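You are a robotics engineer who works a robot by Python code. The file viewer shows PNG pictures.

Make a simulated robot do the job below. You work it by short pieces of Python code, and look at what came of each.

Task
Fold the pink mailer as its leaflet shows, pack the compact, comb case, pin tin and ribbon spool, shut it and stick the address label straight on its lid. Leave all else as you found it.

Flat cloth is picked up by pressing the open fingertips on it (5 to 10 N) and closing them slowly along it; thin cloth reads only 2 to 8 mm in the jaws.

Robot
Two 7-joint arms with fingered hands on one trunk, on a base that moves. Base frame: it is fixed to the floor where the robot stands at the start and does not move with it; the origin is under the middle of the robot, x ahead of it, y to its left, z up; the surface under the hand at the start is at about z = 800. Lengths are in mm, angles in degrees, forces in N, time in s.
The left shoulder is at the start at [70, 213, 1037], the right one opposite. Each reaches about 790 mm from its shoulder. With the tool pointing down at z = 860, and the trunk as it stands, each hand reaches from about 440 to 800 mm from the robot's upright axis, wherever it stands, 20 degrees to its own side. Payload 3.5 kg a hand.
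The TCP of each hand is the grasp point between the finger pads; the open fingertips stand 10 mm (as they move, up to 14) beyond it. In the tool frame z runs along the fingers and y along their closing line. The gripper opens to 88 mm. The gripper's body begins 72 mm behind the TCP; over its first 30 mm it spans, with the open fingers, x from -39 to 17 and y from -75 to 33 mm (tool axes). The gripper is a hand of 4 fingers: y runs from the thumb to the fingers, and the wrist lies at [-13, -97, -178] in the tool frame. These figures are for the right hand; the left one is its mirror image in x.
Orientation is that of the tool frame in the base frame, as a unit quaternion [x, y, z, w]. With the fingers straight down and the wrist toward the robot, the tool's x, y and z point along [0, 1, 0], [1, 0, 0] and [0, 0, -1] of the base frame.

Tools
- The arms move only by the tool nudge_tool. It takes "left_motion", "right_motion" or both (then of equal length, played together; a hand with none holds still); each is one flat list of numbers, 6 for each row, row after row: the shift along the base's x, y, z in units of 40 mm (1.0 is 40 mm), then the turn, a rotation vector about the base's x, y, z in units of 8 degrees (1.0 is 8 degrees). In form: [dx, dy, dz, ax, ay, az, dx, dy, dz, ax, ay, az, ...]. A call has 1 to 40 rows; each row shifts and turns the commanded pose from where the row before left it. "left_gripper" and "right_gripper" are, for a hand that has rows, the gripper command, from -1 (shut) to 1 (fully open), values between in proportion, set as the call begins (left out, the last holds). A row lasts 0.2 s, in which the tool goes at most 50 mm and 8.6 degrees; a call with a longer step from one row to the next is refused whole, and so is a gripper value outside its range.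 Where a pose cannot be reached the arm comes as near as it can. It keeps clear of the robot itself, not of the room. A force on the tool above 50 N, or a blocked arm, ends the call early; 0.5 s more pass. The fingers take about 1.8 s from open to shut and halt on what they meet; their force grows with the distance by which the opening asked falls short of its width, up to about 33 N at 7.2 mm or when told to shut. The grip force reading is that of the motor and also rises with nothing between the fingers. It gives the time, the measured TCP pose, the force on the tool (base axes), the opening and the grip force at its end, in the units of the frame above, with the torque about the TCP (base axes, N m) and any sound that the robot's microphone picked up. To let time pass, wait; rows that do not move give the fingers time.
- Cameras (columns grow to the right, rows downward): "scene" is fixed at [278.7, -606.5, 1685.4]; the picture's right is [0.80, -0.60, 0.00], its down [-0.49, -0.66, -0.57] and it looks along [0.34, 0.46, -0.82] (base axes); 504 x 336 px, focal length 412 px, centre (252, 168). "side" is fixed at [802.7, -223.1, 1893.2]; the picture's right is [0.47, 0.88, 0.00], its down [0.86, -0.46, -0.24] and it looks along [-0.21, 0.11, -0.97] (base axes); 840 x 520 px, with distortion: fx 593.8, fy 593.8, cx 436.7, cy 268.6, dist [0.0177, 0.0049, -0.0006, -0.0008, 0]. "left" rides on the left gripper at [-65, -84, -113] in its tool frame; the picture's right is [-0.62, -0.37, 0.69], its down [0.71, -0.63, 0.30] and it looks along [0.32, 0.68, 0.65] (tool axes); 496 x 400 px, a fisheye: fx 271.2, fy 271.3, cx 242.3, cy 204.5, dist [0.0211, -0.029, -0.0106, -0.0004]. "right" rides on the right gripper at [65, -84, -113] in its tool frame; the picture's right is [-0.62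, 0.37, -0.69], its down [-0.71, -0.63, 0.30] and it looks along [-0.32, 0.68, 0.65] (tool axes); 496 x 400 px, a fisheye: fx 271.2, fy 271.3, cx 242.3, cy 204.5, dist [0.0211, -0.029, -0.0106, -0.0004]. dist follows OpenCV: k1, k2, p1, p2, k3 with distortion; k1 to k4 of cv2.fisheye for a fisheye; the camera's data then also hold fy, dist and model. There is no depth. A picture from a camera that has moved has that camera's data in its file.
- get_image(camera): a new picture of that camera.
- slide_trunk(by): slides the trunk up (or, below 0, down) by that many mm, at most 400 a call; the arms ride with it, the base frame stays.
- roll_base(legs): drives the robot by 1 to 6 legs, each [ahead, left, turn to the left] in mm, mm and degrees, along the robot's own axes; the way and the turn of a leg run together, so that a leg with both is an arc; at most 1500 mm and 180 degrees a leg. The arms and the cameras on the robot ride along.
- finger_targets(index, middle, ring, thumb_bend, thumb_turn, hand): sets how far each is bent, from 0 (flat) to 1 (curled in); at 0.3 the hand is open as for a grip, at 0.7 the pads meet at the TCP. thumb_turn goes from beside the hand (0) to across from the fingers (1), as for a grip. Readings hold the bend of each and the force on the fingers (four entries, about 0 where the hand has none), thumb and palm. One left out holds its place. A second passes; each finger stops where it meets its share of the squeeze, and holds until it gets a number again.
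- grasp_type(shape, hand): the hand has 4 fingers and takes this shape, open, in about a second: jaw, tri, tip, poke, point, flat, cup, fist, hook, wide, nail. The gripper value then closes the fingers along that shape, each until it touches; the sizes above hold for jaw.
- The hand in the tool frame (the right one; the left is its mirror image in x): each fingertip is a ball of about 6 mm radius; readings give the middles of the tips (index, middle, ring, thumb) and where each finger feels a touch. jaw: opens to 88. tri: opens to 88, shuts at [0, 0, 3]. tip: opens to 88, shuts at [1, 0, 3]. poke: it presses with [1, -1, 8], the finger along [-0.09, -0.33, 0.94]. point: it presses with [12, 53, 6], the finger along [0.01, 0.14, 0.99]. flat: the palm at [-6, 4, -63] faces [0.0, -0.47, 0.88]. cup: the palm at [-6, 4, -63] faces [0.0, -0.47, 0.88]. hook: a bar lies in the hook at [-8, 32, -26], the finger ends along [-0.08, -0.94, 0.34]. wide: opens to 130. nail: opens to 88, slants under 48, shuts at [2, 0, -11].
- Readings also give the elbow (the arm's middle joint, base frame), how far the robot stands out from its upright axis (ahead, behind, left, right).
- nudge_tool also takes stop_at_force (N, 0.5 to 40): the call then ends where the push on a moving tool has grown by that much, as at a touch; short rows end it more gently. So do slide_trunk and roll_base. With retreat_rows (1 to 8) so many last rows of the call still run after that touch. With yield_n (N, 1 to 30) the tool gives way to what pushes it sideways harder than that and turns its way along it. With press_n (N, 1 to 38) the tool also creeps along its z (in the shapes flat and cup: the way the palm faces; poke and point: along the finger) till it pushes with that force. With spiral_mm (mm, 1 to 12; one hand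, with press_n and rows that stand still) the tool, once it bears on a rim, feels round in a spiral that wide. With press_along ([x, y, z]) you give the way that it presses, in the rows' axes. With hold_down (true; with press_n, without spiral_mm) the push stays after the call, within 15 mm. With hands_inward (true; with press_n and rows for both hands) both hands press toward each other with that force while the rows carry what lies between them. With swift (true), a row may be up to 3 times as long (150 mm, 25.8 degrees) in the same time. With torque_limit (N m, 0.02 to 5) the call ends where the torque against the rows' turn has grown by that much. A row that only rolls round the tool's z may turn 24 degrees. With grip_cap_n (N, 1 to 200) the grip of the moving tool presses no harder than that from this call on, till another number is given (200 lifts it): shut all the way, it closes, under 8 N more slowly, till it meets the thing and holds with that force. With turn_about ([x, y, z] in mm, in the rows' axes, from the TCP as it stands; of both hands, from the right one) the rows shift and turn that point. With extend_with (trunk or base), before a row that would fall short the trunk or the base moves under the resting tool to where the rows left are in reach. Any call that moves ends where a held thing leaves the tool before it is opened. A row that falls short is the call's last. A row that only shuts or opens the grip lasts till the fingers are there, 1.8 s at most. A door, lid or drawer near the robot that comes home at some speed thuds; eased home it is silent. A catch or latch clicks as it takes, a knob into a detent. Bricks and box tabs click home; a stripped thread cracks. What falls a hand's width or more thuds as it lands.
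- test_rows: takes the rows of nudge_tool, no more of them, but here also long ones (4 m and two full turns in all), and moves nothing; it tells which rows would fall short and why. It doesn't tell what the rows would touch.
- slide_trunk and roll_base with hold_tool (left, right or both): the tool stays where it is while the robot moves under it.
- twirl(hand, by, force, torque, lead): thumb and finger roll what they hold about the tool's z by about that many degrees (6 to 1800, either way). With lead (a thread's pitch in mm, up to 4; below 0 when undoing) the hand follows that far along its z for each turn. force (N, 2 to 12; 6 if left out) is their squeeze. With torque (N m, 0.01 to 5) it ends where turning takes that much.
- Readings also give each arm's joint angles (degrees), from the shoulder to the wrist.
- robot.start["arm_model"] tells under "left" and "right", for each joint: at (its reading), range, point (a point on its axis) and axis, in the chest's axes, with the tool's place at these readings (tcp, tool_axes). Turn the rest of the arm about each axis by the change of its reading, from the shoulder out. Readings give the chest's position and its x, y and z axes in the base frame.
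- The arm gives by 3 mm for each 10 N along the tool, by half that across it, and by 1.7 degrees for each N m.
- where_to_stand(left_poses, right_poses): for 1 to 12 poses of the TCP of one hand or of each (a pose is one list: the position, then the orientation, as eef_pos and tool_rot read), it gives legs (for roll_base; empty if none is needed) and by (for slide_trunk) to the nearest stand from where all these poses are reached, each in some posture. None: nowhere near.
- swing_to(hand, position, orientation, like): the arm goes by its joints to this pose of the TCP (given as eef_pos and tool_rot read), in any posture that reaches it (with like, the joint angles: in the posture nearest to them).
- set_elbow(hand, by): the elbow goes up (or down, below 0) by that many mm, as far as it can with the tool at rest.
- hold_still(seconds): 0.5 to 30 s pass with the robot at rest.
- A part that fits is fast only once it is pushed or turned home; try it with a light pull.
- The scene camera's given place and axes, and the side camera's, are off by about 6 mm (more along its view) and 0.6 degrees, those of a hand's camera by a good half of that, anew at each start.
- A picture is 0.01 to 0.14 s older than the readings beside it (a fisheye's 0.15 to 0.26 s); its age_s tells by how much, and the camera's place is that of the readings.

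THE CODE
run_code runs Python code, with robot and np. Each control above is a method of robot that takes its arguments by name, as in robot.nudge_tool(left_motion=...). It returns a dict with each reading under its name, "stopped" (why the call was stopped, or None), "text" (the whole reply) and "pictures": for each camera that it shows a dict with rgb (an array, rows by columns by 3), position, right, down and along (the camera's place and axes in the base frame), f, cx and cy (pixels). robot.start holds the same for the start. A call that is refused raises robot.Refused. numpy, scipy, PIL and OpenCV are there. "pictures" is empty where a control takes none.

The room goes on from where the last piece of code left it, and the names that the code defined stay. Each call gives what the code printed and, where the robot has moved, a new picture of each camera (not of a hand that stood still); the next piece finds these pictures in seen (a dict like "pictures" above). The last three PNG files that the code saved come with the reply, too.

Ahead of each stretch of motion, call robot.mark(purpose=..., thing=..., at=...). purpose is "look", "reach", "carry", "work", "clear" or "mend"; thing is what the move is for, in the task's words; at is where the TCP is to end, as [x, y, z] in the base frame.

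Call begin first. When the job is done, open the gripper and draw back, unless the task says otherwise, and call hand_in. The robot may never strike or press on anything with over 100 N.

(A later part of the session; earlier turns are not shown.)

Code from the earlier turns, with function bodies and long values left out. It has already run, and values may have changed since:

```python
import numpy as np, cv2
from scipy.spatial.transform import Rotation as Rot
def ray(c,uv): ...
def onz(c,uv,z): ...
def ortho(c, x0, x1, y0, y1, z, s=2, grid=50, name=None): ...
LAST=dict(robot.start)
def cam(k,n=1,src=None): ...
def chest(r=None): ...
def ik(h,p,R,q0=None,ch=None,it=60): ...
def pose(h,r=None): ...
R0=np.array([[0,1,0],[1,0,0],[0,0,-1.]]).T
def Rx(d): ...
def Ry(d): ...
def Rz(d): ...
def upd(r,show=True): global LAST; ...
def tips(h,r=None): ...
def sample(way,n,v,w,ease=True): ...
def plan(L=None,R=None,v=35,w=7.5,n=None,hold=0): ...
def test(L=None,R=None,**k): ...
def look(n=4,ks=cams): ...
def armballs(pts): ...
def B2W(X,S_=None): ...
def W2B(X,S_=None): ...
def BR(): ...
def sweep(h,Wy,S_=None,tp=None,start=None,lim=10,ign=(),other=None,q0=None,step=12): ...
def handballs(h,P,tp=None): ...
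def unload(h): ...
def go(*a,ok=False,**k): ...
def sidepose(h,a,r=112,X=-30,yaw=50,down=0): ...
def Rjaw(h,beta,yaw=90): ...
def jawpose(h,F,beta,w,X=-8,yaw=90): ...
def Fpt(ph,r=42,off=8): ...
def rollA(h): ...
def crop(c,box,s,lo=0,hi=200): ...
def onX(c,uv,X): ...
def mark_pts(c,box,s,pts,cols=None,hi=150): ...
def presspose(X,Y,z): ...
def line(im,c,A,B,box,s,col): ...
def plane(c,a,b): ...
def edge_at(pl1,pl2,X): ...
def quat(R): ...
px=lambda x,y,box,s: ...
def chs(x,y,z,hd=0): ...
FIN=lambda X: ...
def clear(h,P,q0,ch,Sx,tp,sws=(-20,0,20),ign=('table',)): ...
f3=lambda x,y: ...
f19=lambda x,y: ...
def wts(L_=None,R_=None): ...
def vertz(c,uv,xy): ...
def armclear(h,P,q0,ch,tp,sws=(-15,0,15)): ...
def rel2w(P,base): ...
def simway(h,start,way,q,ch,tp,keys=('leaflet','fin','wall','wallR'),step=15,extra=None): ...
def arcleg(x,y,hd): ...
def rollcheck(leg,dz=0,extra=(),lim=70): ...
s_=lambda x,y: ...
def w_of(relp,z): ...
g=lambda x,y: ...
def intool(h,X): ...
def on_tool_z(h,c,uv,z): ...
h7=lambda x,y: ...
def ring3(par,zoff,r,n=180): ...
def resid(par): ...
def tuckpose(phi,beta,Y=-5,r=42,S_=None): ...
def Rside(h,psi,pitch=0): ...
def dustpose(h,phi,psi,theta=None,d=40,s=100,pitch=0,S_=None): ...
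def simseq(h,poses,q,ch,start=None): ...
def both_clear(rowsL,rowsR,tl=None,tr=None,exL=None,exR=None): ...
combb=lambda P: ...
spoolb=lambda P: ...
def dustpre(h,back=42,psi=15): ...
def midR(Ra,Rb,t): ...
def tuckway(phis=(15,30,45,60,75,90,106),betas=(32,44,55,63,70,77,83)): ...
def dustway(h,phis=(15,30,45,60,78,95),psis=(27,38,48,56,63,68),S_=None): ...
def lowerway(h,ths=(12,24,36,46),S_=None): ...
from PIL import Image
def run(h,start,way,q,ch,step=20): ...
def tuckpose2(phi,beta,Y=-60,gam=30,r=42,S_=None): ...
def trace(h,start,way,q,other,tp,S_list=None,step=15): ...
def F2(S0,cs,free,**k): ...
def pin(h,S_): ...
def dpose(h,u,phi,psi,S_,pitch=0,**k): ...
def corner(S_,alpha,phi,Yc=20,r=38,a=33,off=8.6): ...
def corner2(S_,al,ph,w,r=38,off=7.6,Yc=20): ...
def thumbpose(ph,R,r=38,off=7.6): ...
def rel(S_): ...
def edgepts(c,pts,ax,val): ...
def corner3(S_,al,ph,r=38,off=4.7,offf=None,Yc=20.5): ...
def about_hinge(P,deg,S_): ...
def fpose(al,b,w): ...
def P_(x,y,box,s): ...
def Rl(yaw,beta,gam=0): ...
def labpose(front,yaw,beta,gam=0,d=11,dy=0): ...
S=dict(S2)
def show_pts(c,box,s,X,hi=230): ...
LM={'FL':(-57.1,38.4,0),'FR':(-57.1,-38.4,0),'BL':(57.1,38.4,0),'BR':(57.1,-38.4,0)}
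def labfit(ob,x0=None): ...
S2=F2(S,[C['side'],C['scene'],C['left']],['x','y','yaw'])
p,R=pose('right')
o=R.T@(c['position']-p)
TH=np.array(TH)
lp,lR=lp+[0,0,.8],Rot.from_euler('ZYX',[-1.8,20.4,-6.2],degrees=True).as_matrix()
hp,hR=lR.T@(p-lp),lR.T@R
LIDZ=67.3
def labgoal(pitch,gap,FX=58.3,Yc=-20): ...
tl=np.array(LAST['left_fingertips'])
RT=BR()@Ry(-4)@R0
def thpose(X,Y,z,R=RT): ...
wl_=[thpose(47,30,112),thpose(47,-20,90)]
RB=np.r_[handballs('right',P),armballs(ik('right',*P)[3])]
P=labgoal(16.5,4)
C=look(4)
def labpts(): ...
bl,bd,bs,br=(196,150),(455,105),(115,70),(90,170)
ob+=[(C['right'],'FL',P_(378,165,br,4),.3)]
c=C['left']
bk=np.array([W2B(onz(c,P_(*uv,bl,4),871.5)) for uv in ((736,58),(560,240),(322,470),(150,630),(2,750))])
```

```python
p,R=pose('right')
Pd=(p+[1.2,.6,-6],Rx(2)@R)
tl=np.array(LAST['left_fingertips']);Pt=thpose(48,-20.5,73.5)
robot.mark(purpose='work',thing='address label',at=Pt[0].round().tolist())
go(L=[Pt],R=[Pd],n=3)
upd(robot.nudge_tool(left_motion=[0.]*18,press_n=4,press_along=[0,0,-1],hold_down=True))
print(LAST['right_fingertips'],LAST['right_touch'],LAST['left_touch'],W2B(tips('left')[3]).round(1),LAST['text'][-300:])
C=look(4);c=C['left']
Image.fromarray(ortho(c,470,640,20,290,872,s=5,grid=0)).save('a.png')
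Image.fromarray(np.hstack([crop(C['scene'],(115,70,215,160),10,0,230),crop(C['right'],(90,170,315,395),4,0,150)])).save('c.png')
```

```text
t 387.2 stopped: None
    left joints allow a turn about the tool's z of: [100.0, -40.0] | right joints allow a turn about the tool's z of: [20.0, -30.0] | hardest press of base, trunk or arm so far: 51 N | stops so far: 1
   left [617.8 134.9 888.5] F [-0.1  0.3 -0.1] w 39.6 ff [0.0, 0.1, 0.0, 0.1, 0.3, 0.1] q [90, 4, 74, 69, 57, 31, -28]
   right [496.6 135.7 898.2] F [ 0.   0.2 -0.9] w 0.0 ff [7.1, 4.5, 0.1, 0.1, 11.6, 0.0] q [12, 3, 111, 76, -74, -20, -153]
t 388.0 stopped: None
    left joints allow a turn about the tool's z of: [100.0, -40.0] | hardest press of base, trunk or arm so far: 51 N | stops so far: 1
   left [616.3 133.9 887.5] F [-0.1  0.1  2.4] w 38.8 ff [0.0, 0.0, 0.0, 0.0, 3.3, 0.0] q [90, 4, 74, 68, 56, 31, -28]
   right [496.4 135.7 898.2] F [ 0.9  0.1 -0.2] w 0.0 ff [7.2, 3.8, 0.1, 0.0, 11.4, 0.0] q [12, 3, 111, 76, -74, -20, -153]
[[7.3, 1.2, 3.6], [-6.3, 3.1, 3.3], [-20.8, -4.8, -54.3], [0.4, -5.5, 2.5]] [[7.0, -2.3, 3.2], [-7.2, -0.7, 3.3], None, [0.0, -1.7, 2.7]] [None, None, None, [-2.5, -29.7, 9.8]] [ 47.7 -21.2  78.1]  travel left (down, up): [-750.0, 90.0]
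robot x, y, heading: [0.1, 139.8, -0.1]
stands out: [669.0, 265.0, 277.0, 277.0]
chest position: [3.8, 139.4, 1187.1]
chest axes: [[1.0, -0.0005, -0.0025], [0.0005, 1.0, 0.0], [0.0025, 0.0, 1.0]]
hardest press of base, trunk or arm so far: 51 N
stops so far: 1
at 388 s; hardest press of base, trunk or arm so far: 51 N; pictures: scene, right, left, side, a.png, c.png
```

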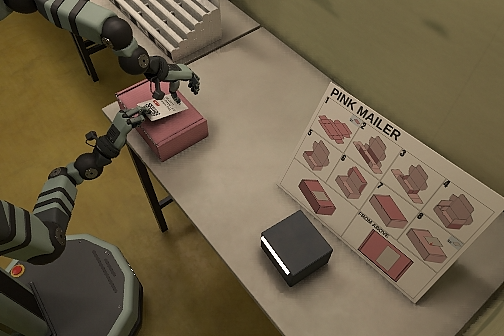

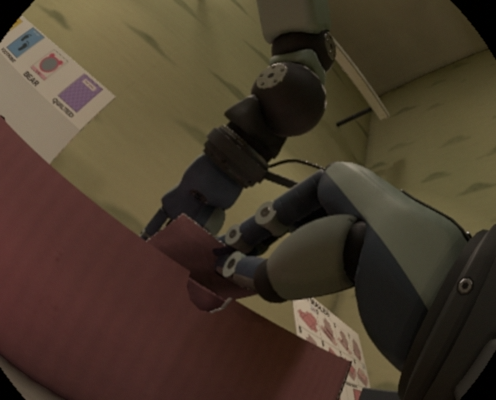

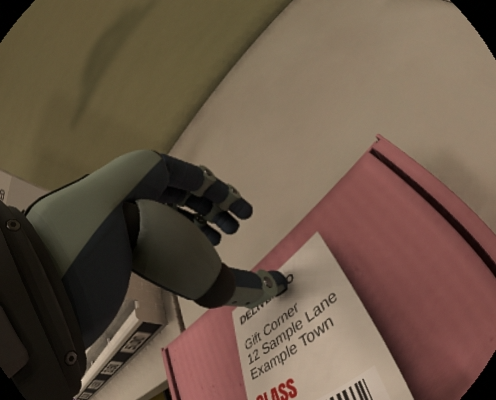

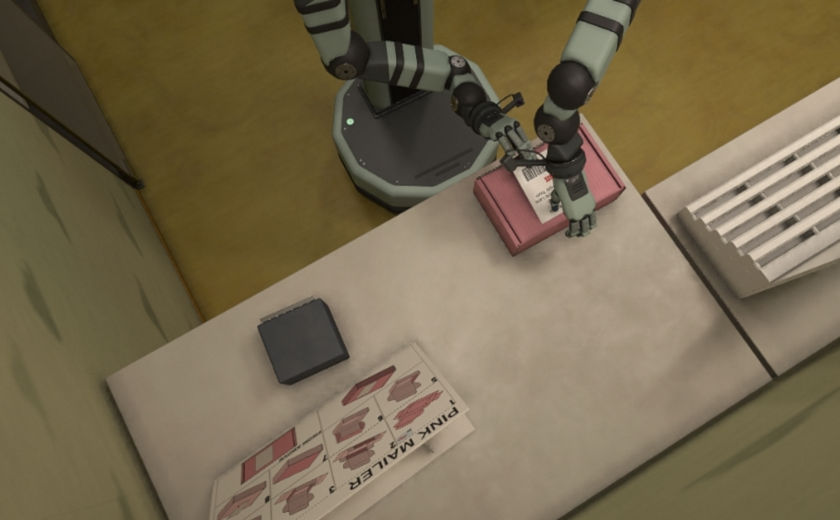

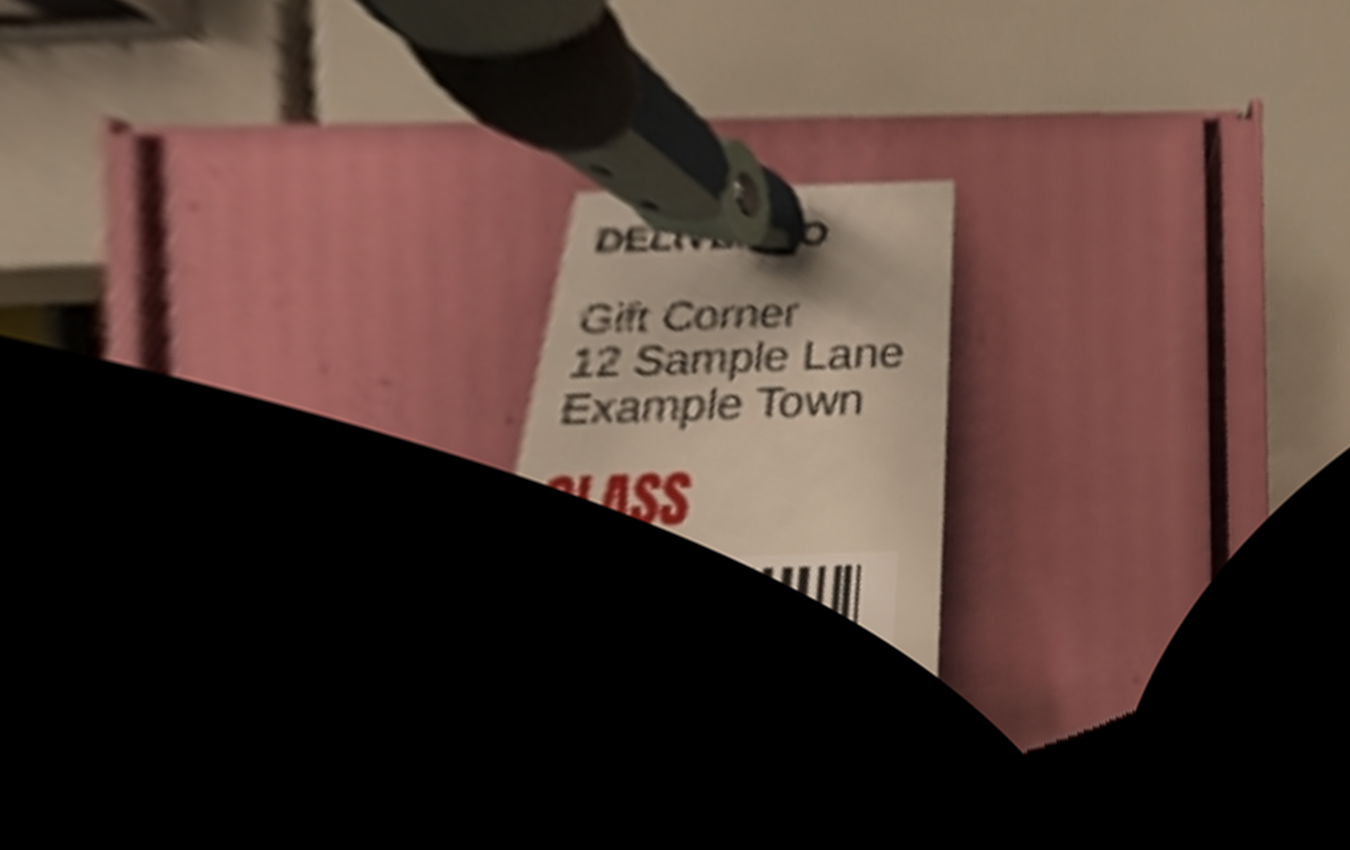

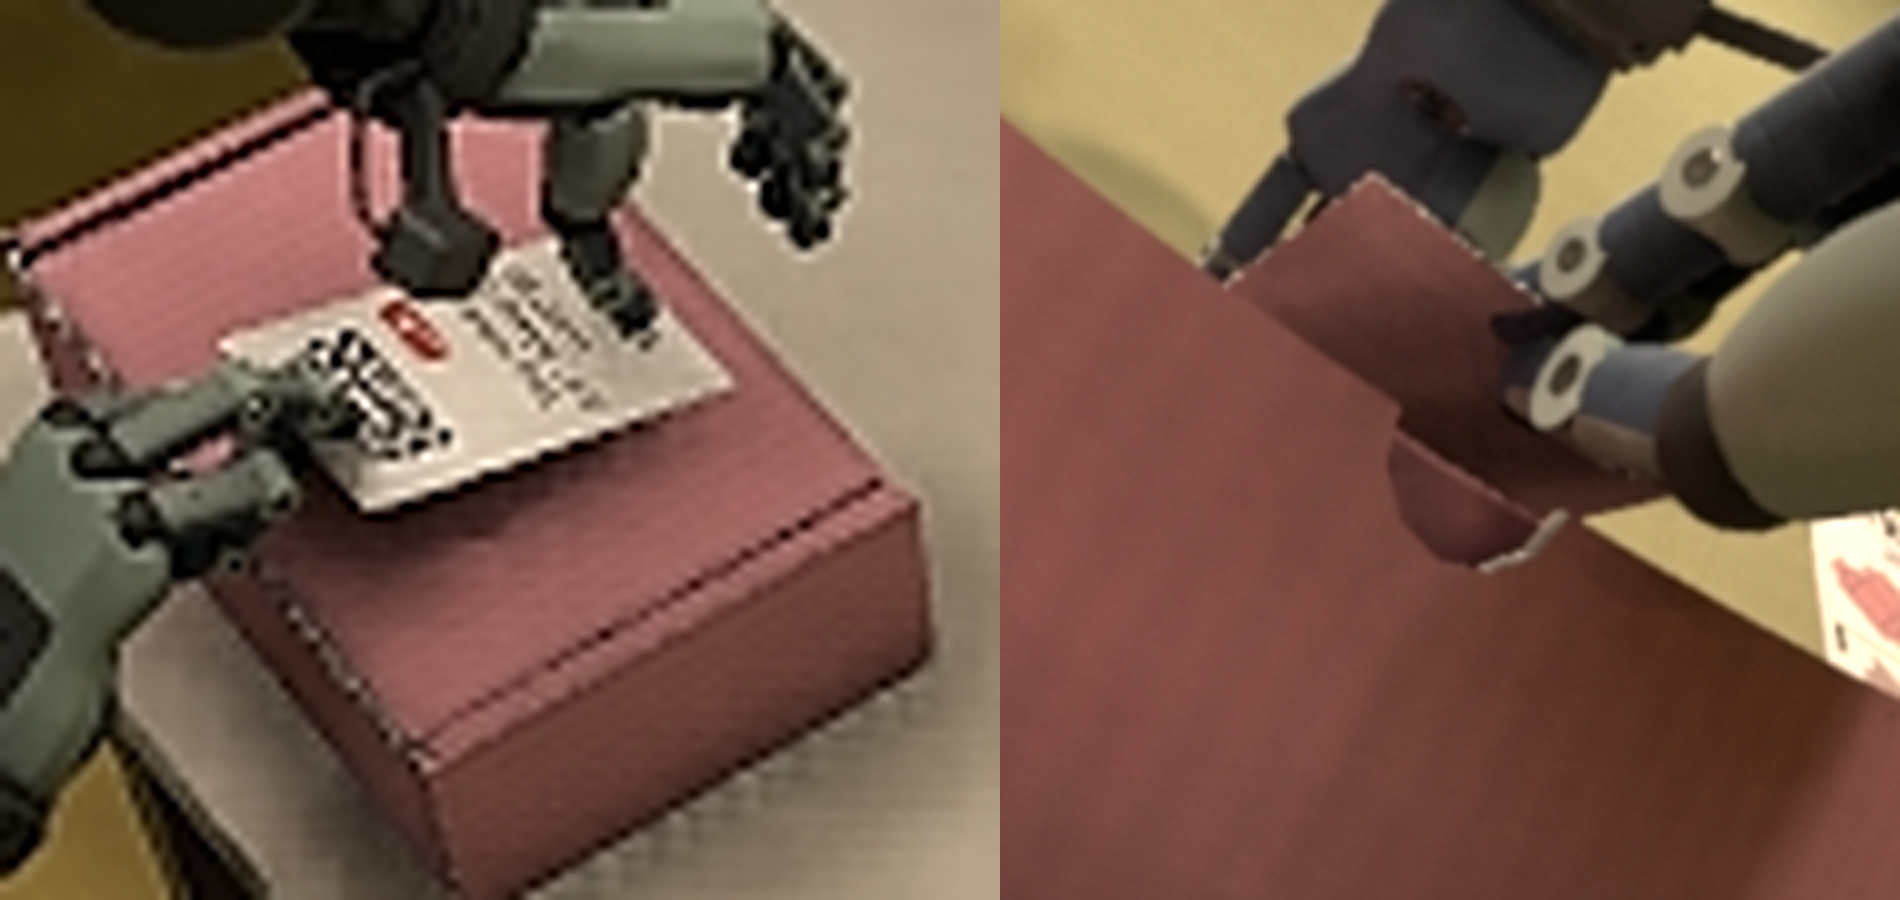

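```python
p,R=pose('right')
go(R=[(p+[0,2,0],R)],n=1)
robot.mark(purpose='clear',thing='address label',at=(p+[-70,-25,5]).round().tolist())
p,R=pose('right')
go(R=[(p+[0,0,3],R)],n=1,rg=12)
c=cam('left',3);Image.fromarray(ortho(c,470,640,20,290,872,s=5,grid=0)).save('b.png')
p,R=pose('right')
go(R=[(p+[-22,0,0],R),(p+[-45,-8,2],R),(p+[-60,-45,8],R)],v=14)
C=look(4);c=C['left']
print(LAST['left_touch'],W2B(tips('left')[3]).round(1),LAST['text'][-200:])
Image.fromarray(ortho(c,470,640,20,290,872,s=5,grid=0)).save('a.png')
Image.fromarray(np.hstack([crop(C['scene'],(115,70,215,160),10,0,230),crop(C['side'],(465,105,645,285),5,0,230)])).save('c.png')
```

```text
t 388.8 stopped: None
    right joints allow a turn about the tool's z of: [10.0, -30.0] | hardest press of base, trunk or arm so far: 51 N | stops so far: 1
   left [616.4 133.7 887.3] F [0.1 1.1 4.2] w 38.8 ff [0.1, 0.0, 0.0, 0.0, 3.4, 0.1] q [90, 4, 74, 68, 56, 31, -28]
   right [496.9 137.4 898.1] F [-1.4 -0.2  0. ] w 0.0 ff [7.0, 4.0, 0.0, 0.0, 11.5, 0.0] q [12, 3, 111, 75, -74, -20, -153]
t 389.5 stopped: None
    right joints allow a turn about the tool's z of: [20.0, -30.0] | hardest press of base, trunk or arm so far: 51 N | stops so far: 1
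   left [616.5 133.8 887.3] F [0.1 0.2 3.2] w 39.3 ff [0.1, 0.0, 0.0, 0.0, 3.2, 0.0] q [90, 4, 74, 68, 56, 31, -28]
   right [496.7 137.9 900. ] F [ 0.5 -0.1 -0.6] w 0.0 ff [1.3, 0.0, 0.0, 0.0, 1.7, 0.0] q [12, 3, 111, 76, -74, -20, -154]
t 393.0 stopped: None
    right joints allow a turn about the tool's z of: [40.0, -20.0] | hardest press of base, trunk or arm so far: 51 N | stops so far: 1
   left [617.2 134.1 882.8] F [-1.2 -1.9  2.8] w 39.8 ff [0.0, 0.0, 0.0, 0.0, 3.1, 0.1] q [90, 4, 74, 68, 56, 31, -28]
   right [437.2  92.8 908. ] F [-0.9  0.6  0. ] w 13.9 ff [0.0, 0.1, 0.1, 0.0, 0.0, 0.0] q [2, 14, 111, 95, -73, -23, -160]
[None, None, None, [-3.1, -30.1, 8.9]] [ 48.1 -20.8  75. ] 276.0, 325.0]
chest position: [3.4, 139.0, 1187.1]
chest axes: [[1.0, -0.0006, -0.0022], [0.0006, 1.0, 0.0003], [0.0022, -0.0003, 1.0]]
hardest press of base, trunk or arm so far: 51 N
stops so far: 1
at 393 s; hardest press of base, trunk or arm so far: 51 N; pictures: scene, right, left, side, b.png, a.png, c.png
```

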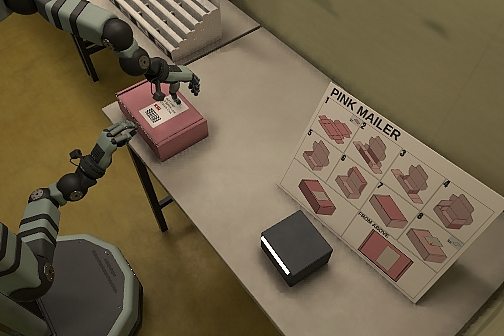

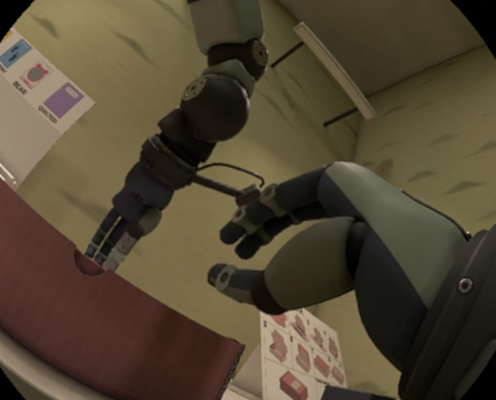

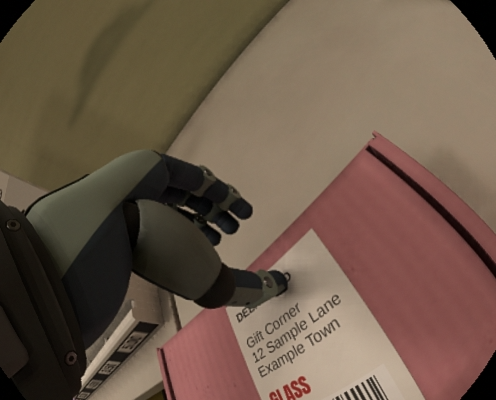

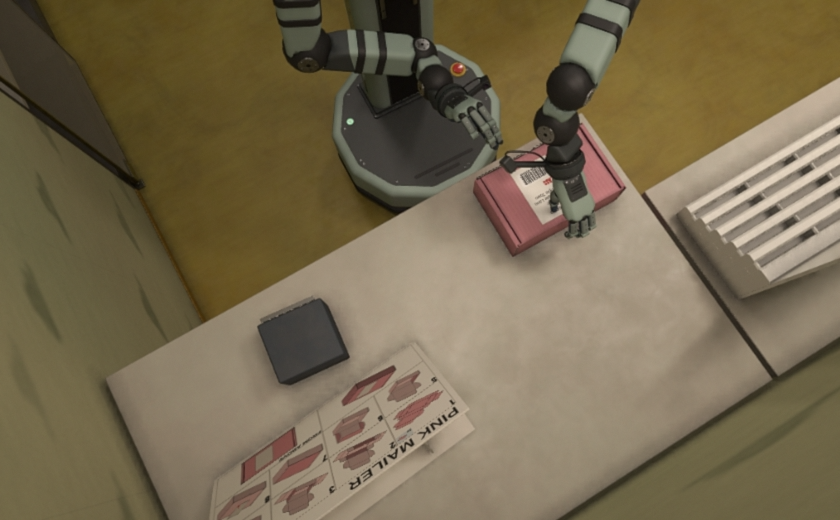

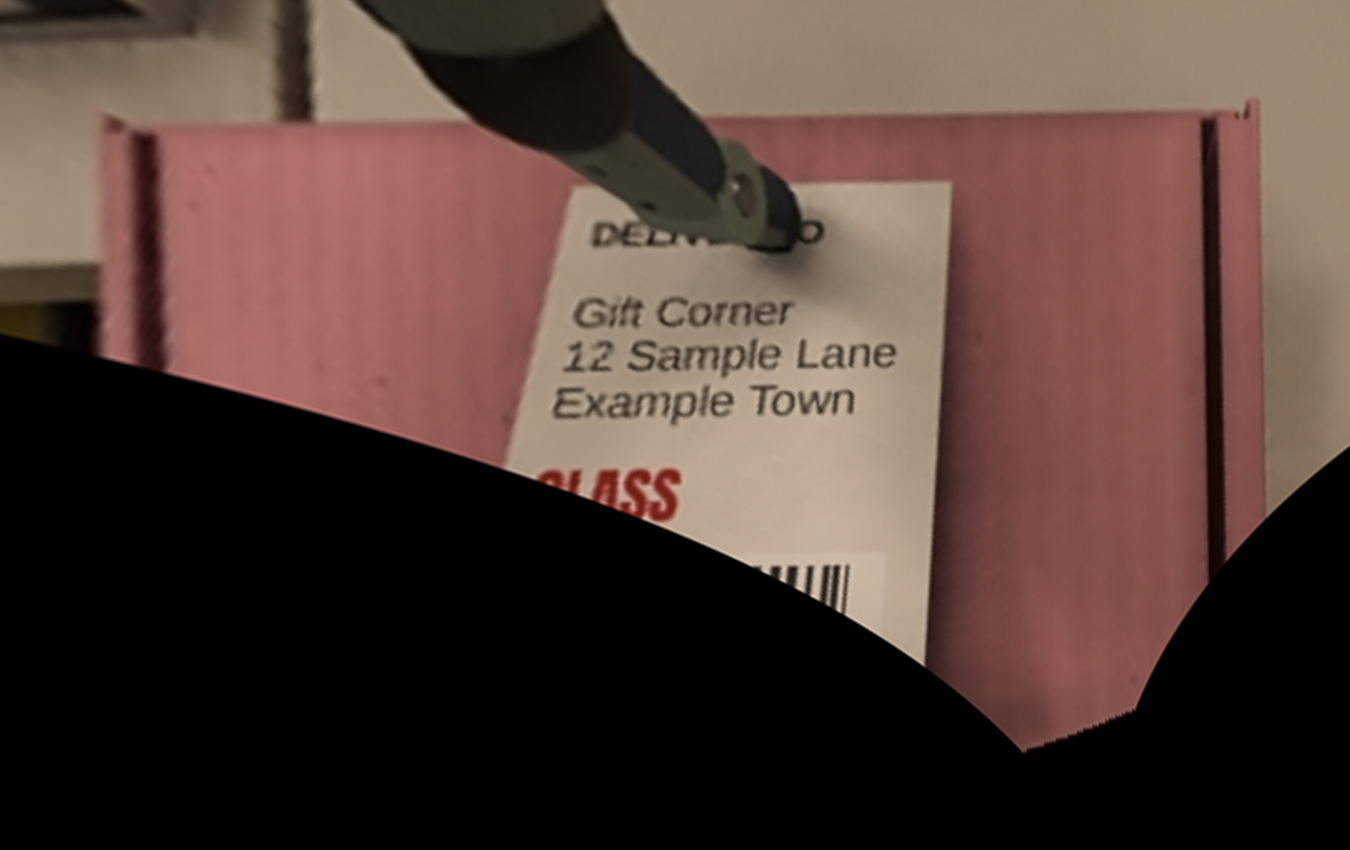

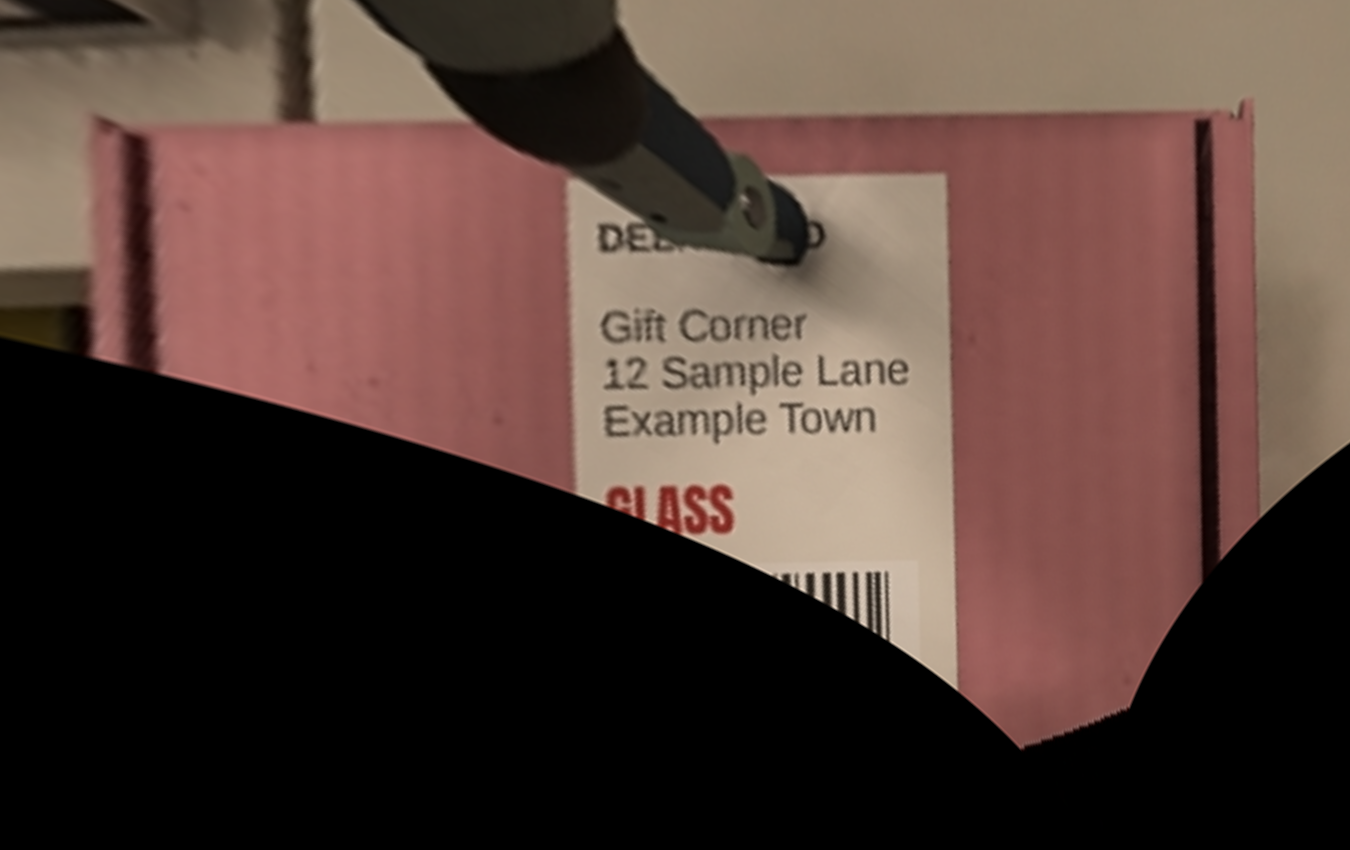

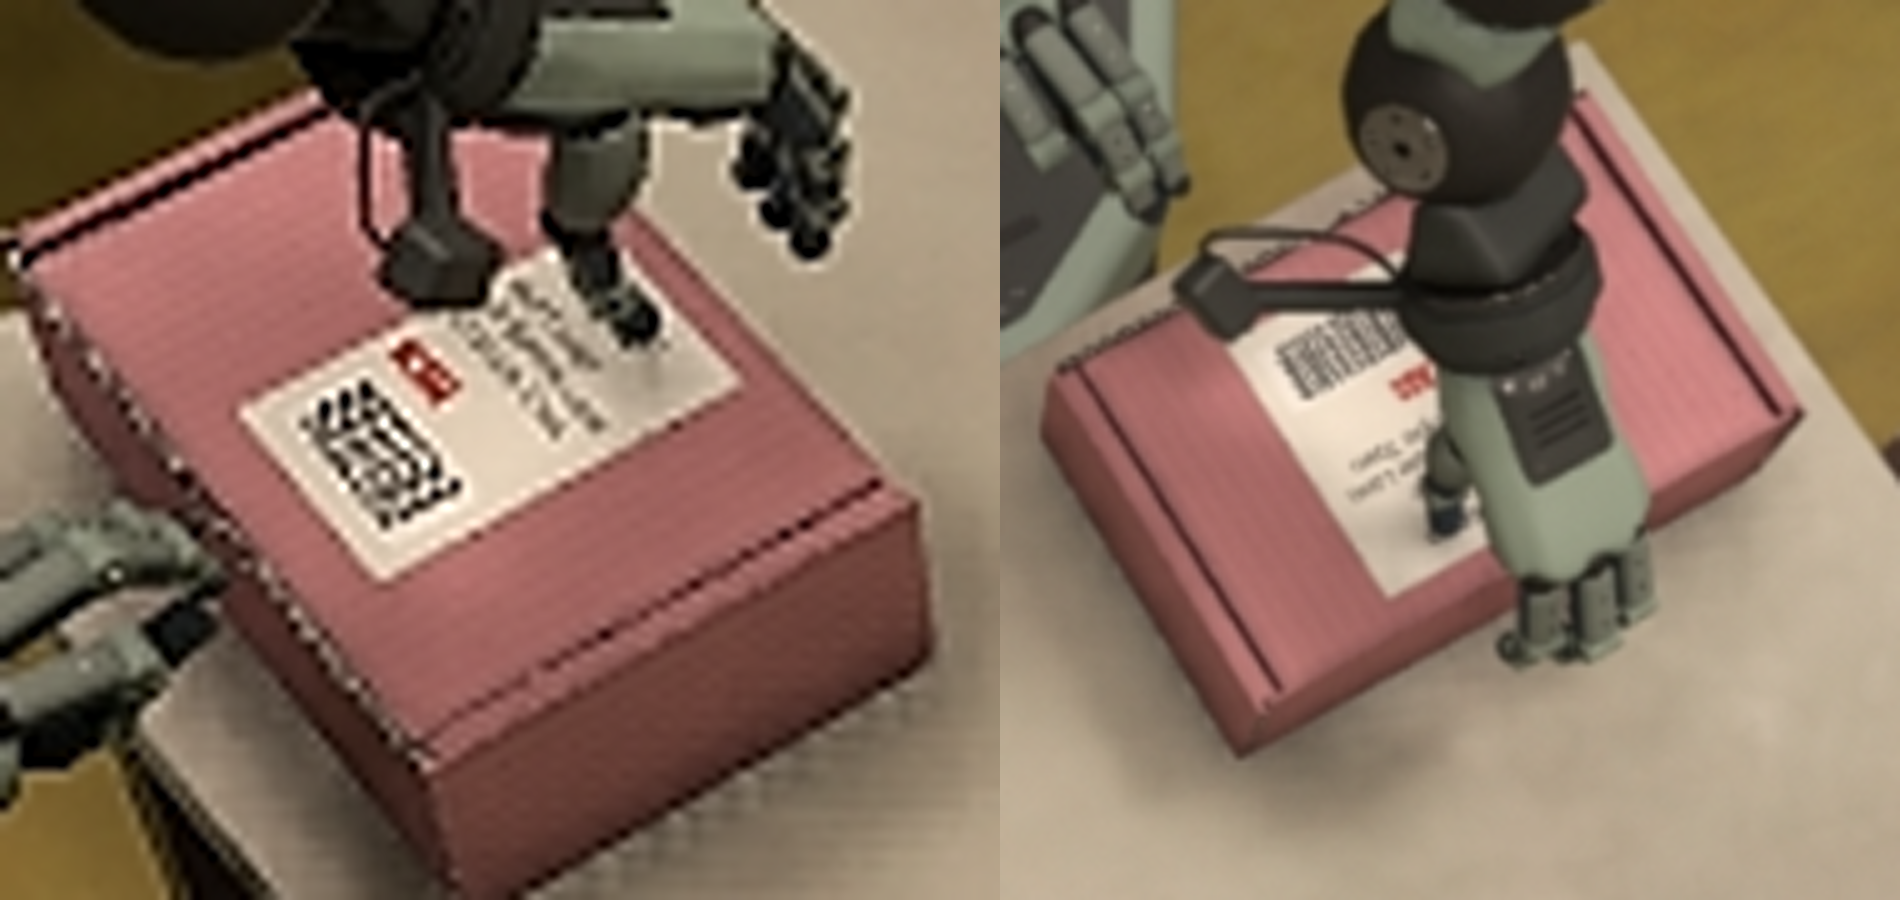

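```python
pL,RL=pose('left');p,R=pose('right')
RP=BR()@Ry(-1.5)@R0
def ppose(Y,z,X=4): return (B2W([X,Y,z+10]),RP)
Rend=(np.array([400.,-90,945]),Rz(12)@R)
wl_=[(pL+[0,0,9],RL),ppose(-22,76),ppose(-22,68.5)]
t=test(L=wl_,R=[Rend],v=25);assert 'every row' in t
print(both_clear(sample([pose('left')]+wl_,8,25,7),sample([pose('right'),Rend],8,25,7)))
robot.mark(purpose='work',thing='address label',at=ppose(-22,66)[0].round().tolist())
go(L=wl_,R=[Rend],v=25,rg=80)
upd(robot.nudge_tool(left_motion=[0.]*30,press_n=12,press_along=[0,0,-1]))
print(LAST['left_touch'],W2B(tips('left')).round(1),[l for l in LAST['text'].split('\n') if 'heard' in l or 'mean' in l])
C=look(3);c=C['left']
Image.fromarray(ortho(c,455,640,20,290,871,s=5,grid=0)).save('a.png')
Image.fromarray(np.hstack([crop(C['scene'],(115,70,215,160),10,0,230),crop(C['side'],(465,105,645,285),5,0,230)])).save('c.png')
```

```text
9 rows: every row is in reach
left fingertips at the last pose, as now bent (base frame): [[571.0, 128.0, 877.0], [571.0, 142.0, 877.0], [572.0, 156.0, 881.0], [518.0, 132.0, 877.0]]
right fingertips at the last pose, as now bent (base frame): [[403.0, -83.0, 957.0], [407.0, -97.0, 956.0], [360.0, -123.0, 945.0], [399.0, -88.0, 932.0]]
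[93, 90, 86, 90, 99, 113, 131, 141]
t 395.3 stopped: None
    left joints allow a turn about the tool's z of: [140.0, -40.0] | right joints allow a turn about the tool's z of: [100.0, -50.0] | hardest press of base, trunk or arm so far: 51 N | stops so far: 1
   left [544.  131.5 881.2] F [ 0.1  0.  -0.1] w 39.2 ff [0.0, 0.0, 0.1, 0.1, 0.2, 0.0] q [91, 7, 75, 86, 68, 37, -12]
   right [400.4 -90.4 945.3] F [ 0.   0.  -0.2] w 80.9 ff [0.0, 0.1, 0.1, 0.0, 0.1, 0.0] q [-7, 56, 118, 115, -74, -24, -134]
t 396.7 stopped: None
    left joints allow a turn about the tool's z of: [140.0, -40.0] | hardest press of base, trunk or arm so far: 51 N | stops so far: 1
   left [546.1 130.5 879.3] F [-0.9  0.7 12.9] w 39.3 ff [2.1, 0.5, 0.1, 0.0, 10.0, 0.0] q [90, 7, 75, 86, 67, 36, -13]
   right [399.3 -90.1 945.2] F [-0.8  0.1 -0.4] w 80.9 ff [0.1, 0.0, 0.0, 0.0, 0.0, 0.1] q [-7, 56, 118, 115, -74, -24, -134]
[[-8.3, 26.9, 9.7], [5.8, 25.2, 9.7], None, [-3.1, -30.0, 11.2]] [[ 29.3 -28.8  73.4]
 [ 30.4 -14.7  73.3]
 [ 30.8  -0.7  76.3]
 [-22.6 -23.5  71.2]] ['left_mean force: [-0.65, 0.73, 10.07]', 'right_mean force: [0.1, 0.12, 0.02]']
at 397 s; hardest press of base, trunk or arm so far: 51 N; pictures: scene, right, left, side, a.png, c.png
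```

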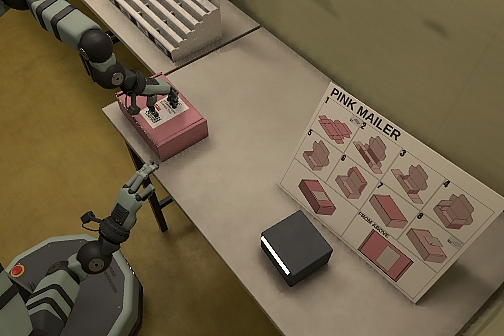

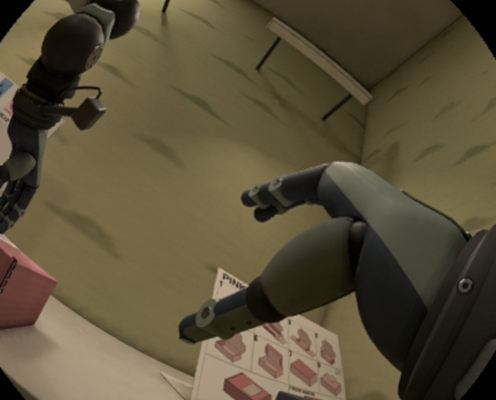

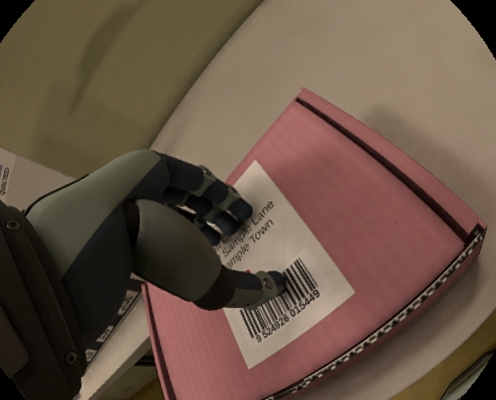

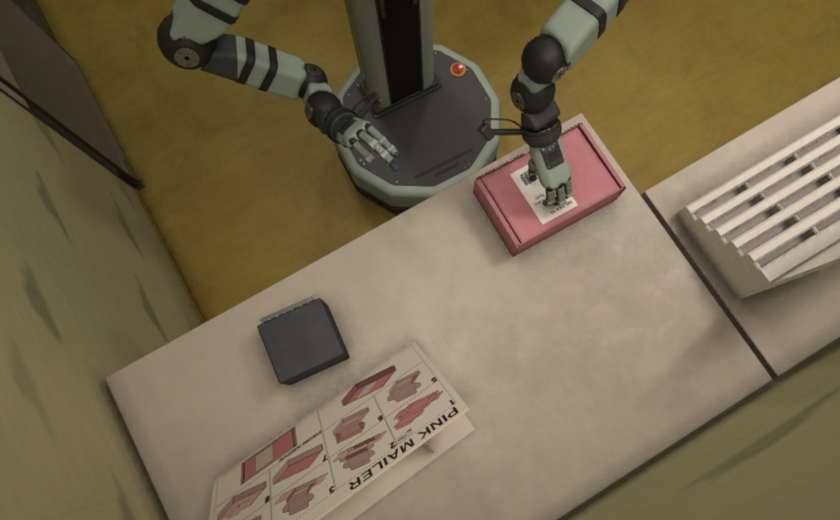

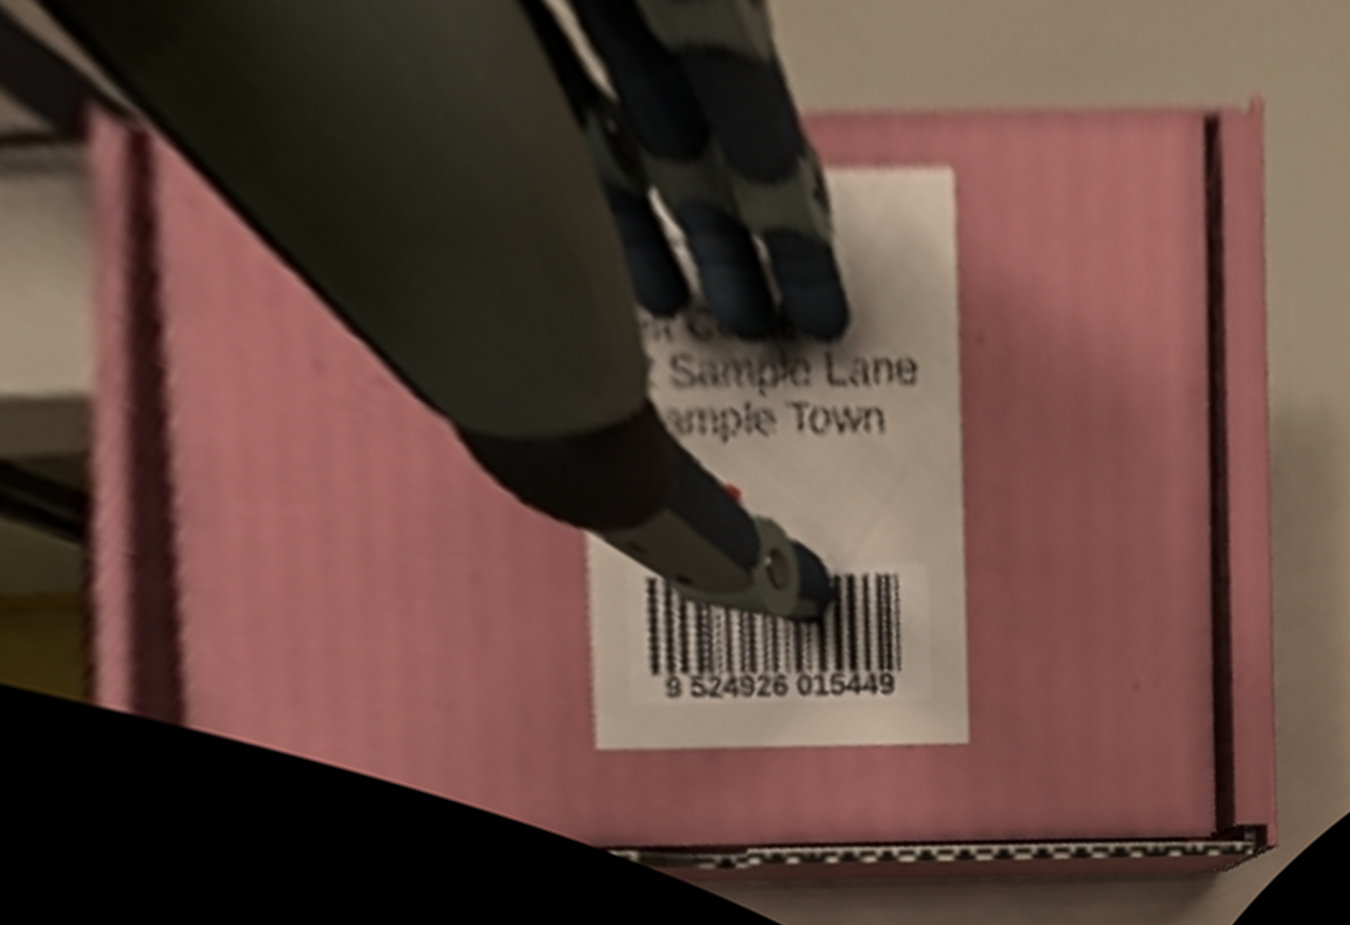

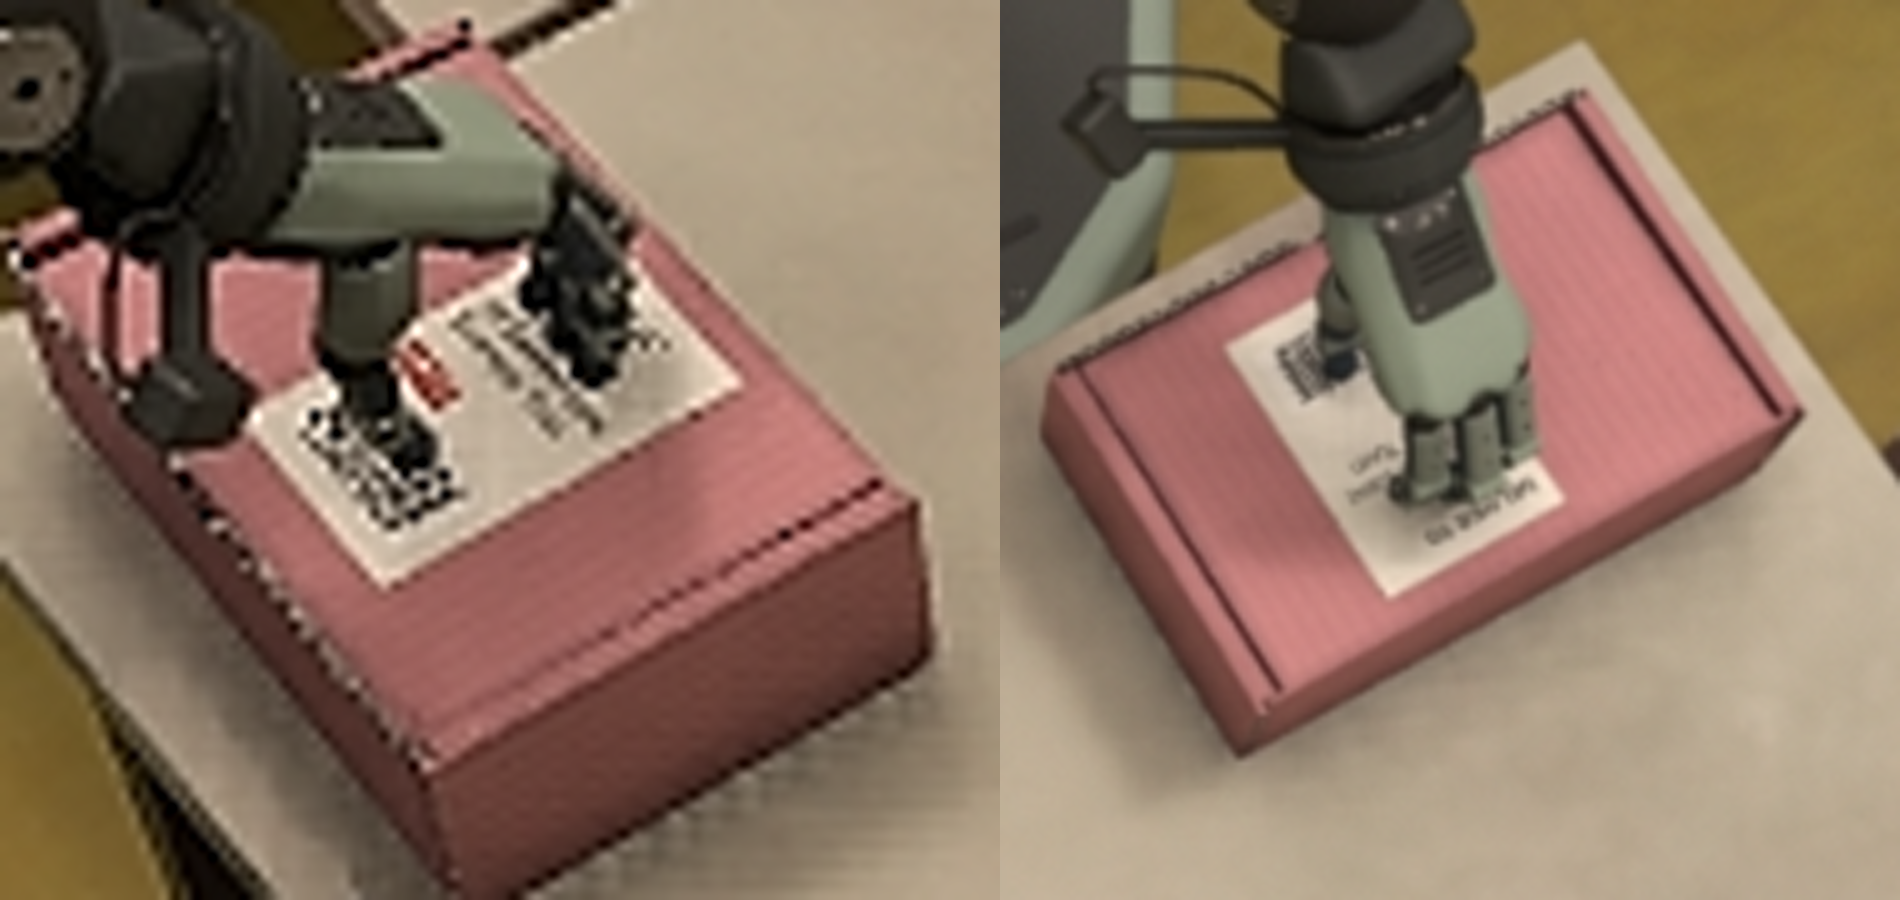

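```python
RP=BR()@Ry(-.2)@R0
for Y in (-44,3):
    pL,RL=pose('left');u=unload('left')
    tgt=ppose(Y,67.5,5)
    go(L=[(pL+u+[0,0,8],RL),(tgt[0]+u+[0,0,8],RP),(tgt[0]+u,RP)],n=5,lg=78)
    upd(robot.nudge_tool(left_motion=[0.]*30,press_n=13,press_along=[0,0,-1]))
    print(W2B(tips('left')).round(1).tolist(),[l for l in LAST['text'].split('\n') if 'heard' in l or 'mean' in l])
C=look(3);c=C['left']
Image.fromarray(ortho(c,455,640,20,290,871,s=5,grid=0)).save('a.png')
Image.fromarray(np.hstack([crop(C['scene'],(115,70,215,160),10,0,230),crop(C['side'],(465,105,645,285),5,0,230)])).save('c.png')
```

```text
t 398.1 stopped: None
    left joints allow a turn about the tool's z of: [130.0, -40.0] | hardest press of base, trunk or arm so far: 51 N | stops so far: 1
   left [545.7 111.3 881.5] F [ 0.  -0.5 -0.3] w 76.7 ff [0.0, 0.0, 0.0, 0.0, 0.0, 0.0] q [91, 2, 75, 80, 68, 33, -12]
   right [400.1 -89.9 944.2] F [-0.1 -0.1 -0.3] w 80.9 ff [0.0, 0.1, 0.0, 0.0, 0.0, 0.0] q [-7, 56, 118, 115, -74, -24, -134]
t 399.3 stopped: None
    left joints allow a turn about the tool's z of: [130.0, -40.0] | hardest press of base, trunk or arm so far: 51 N | stops so far: 1
   left [547.4 111.3 878. ] F [-2.4  0.5 13. ] w 75.4 ff [0.0, 13.4, 0.0, 0.1, 0.1, 0.0] q [90, 2, 74, 80, 68, 34, -12]
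   right [398.7 -89.5 945.1] F [-0.4 -0.2  0.8] w 80.9 ff [0.1, 0.0, 0.0, 0.0, 0.0, 0.0] q [-7, 56, 118, 115, -74, -24, -134]
[[50.5, -47.5, 72.0], [48.4, -33.0, 73.2], [50.1, -19.0, 75.6], [-40.1, -43.0, 70.7]] ['left_mean force: [-1.26, 0.47, 9.42]', 'right_mean force: [-0.28, 0.1, 0.19]']
t 400.8 stopped: None
    left joints allow a turn about the tool's z of: [140.0, -50.0] | hardest press of base, trunk or arm so far: 51 N | stops so far: 1
   left [546.2 157.6 882.3] F [-1.   1.2  2.6] w 76.6 ff [0.1, 2.2, 0.0, 0.0, 0.1, 0.1] q [92, 12, 74, 89, 65, 33, -15]
   right [399.2 -90.  945. ] F [-0.1  0.6  0.2] w 80.9 ff [0.0, 0.0, 0.0, 0.0, 0.0, 0.1] q [-7, 56, 118, 115, -74, -24, -134]
t 402.1 stopped: None
    left joints allow a turn about the tool's z of: [140.0, -50.0] | hardest press of base, trunk or arm so far: 51 N | stops so far: 1
   left [547.2 158.2 879.7] F [-1.5  1.  12.3] w 75.6 ff [0.1, 13.2, 0.1, 0.0, 0.0, 0.0] q [92, 11, 73, 89, 64, 34, -15]
   right [398.6 -89.6 945.2] F [-0.2  0.1 -0.1] w 80.9 ff [0.1, 0.0, 0.0, 0.0, 0.0, 0.0] q [-7, 56, 118, 115, -74, -24, -134]
[[50.7, -1.4, 73.0], [49.2, 13.1, 73.9], [50.9, 27.2, 76.3], [-39.8, 4.6, 73.1]] ['left_mean force: [-1.58, 0.6, 9.17]', 'right_mean force: [0.0, 0.14, 0.02]']
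at 402 s; hardest press of base, trunk or arm so far: 51 N; pictures: scene, left, side, a.png, c.png
```

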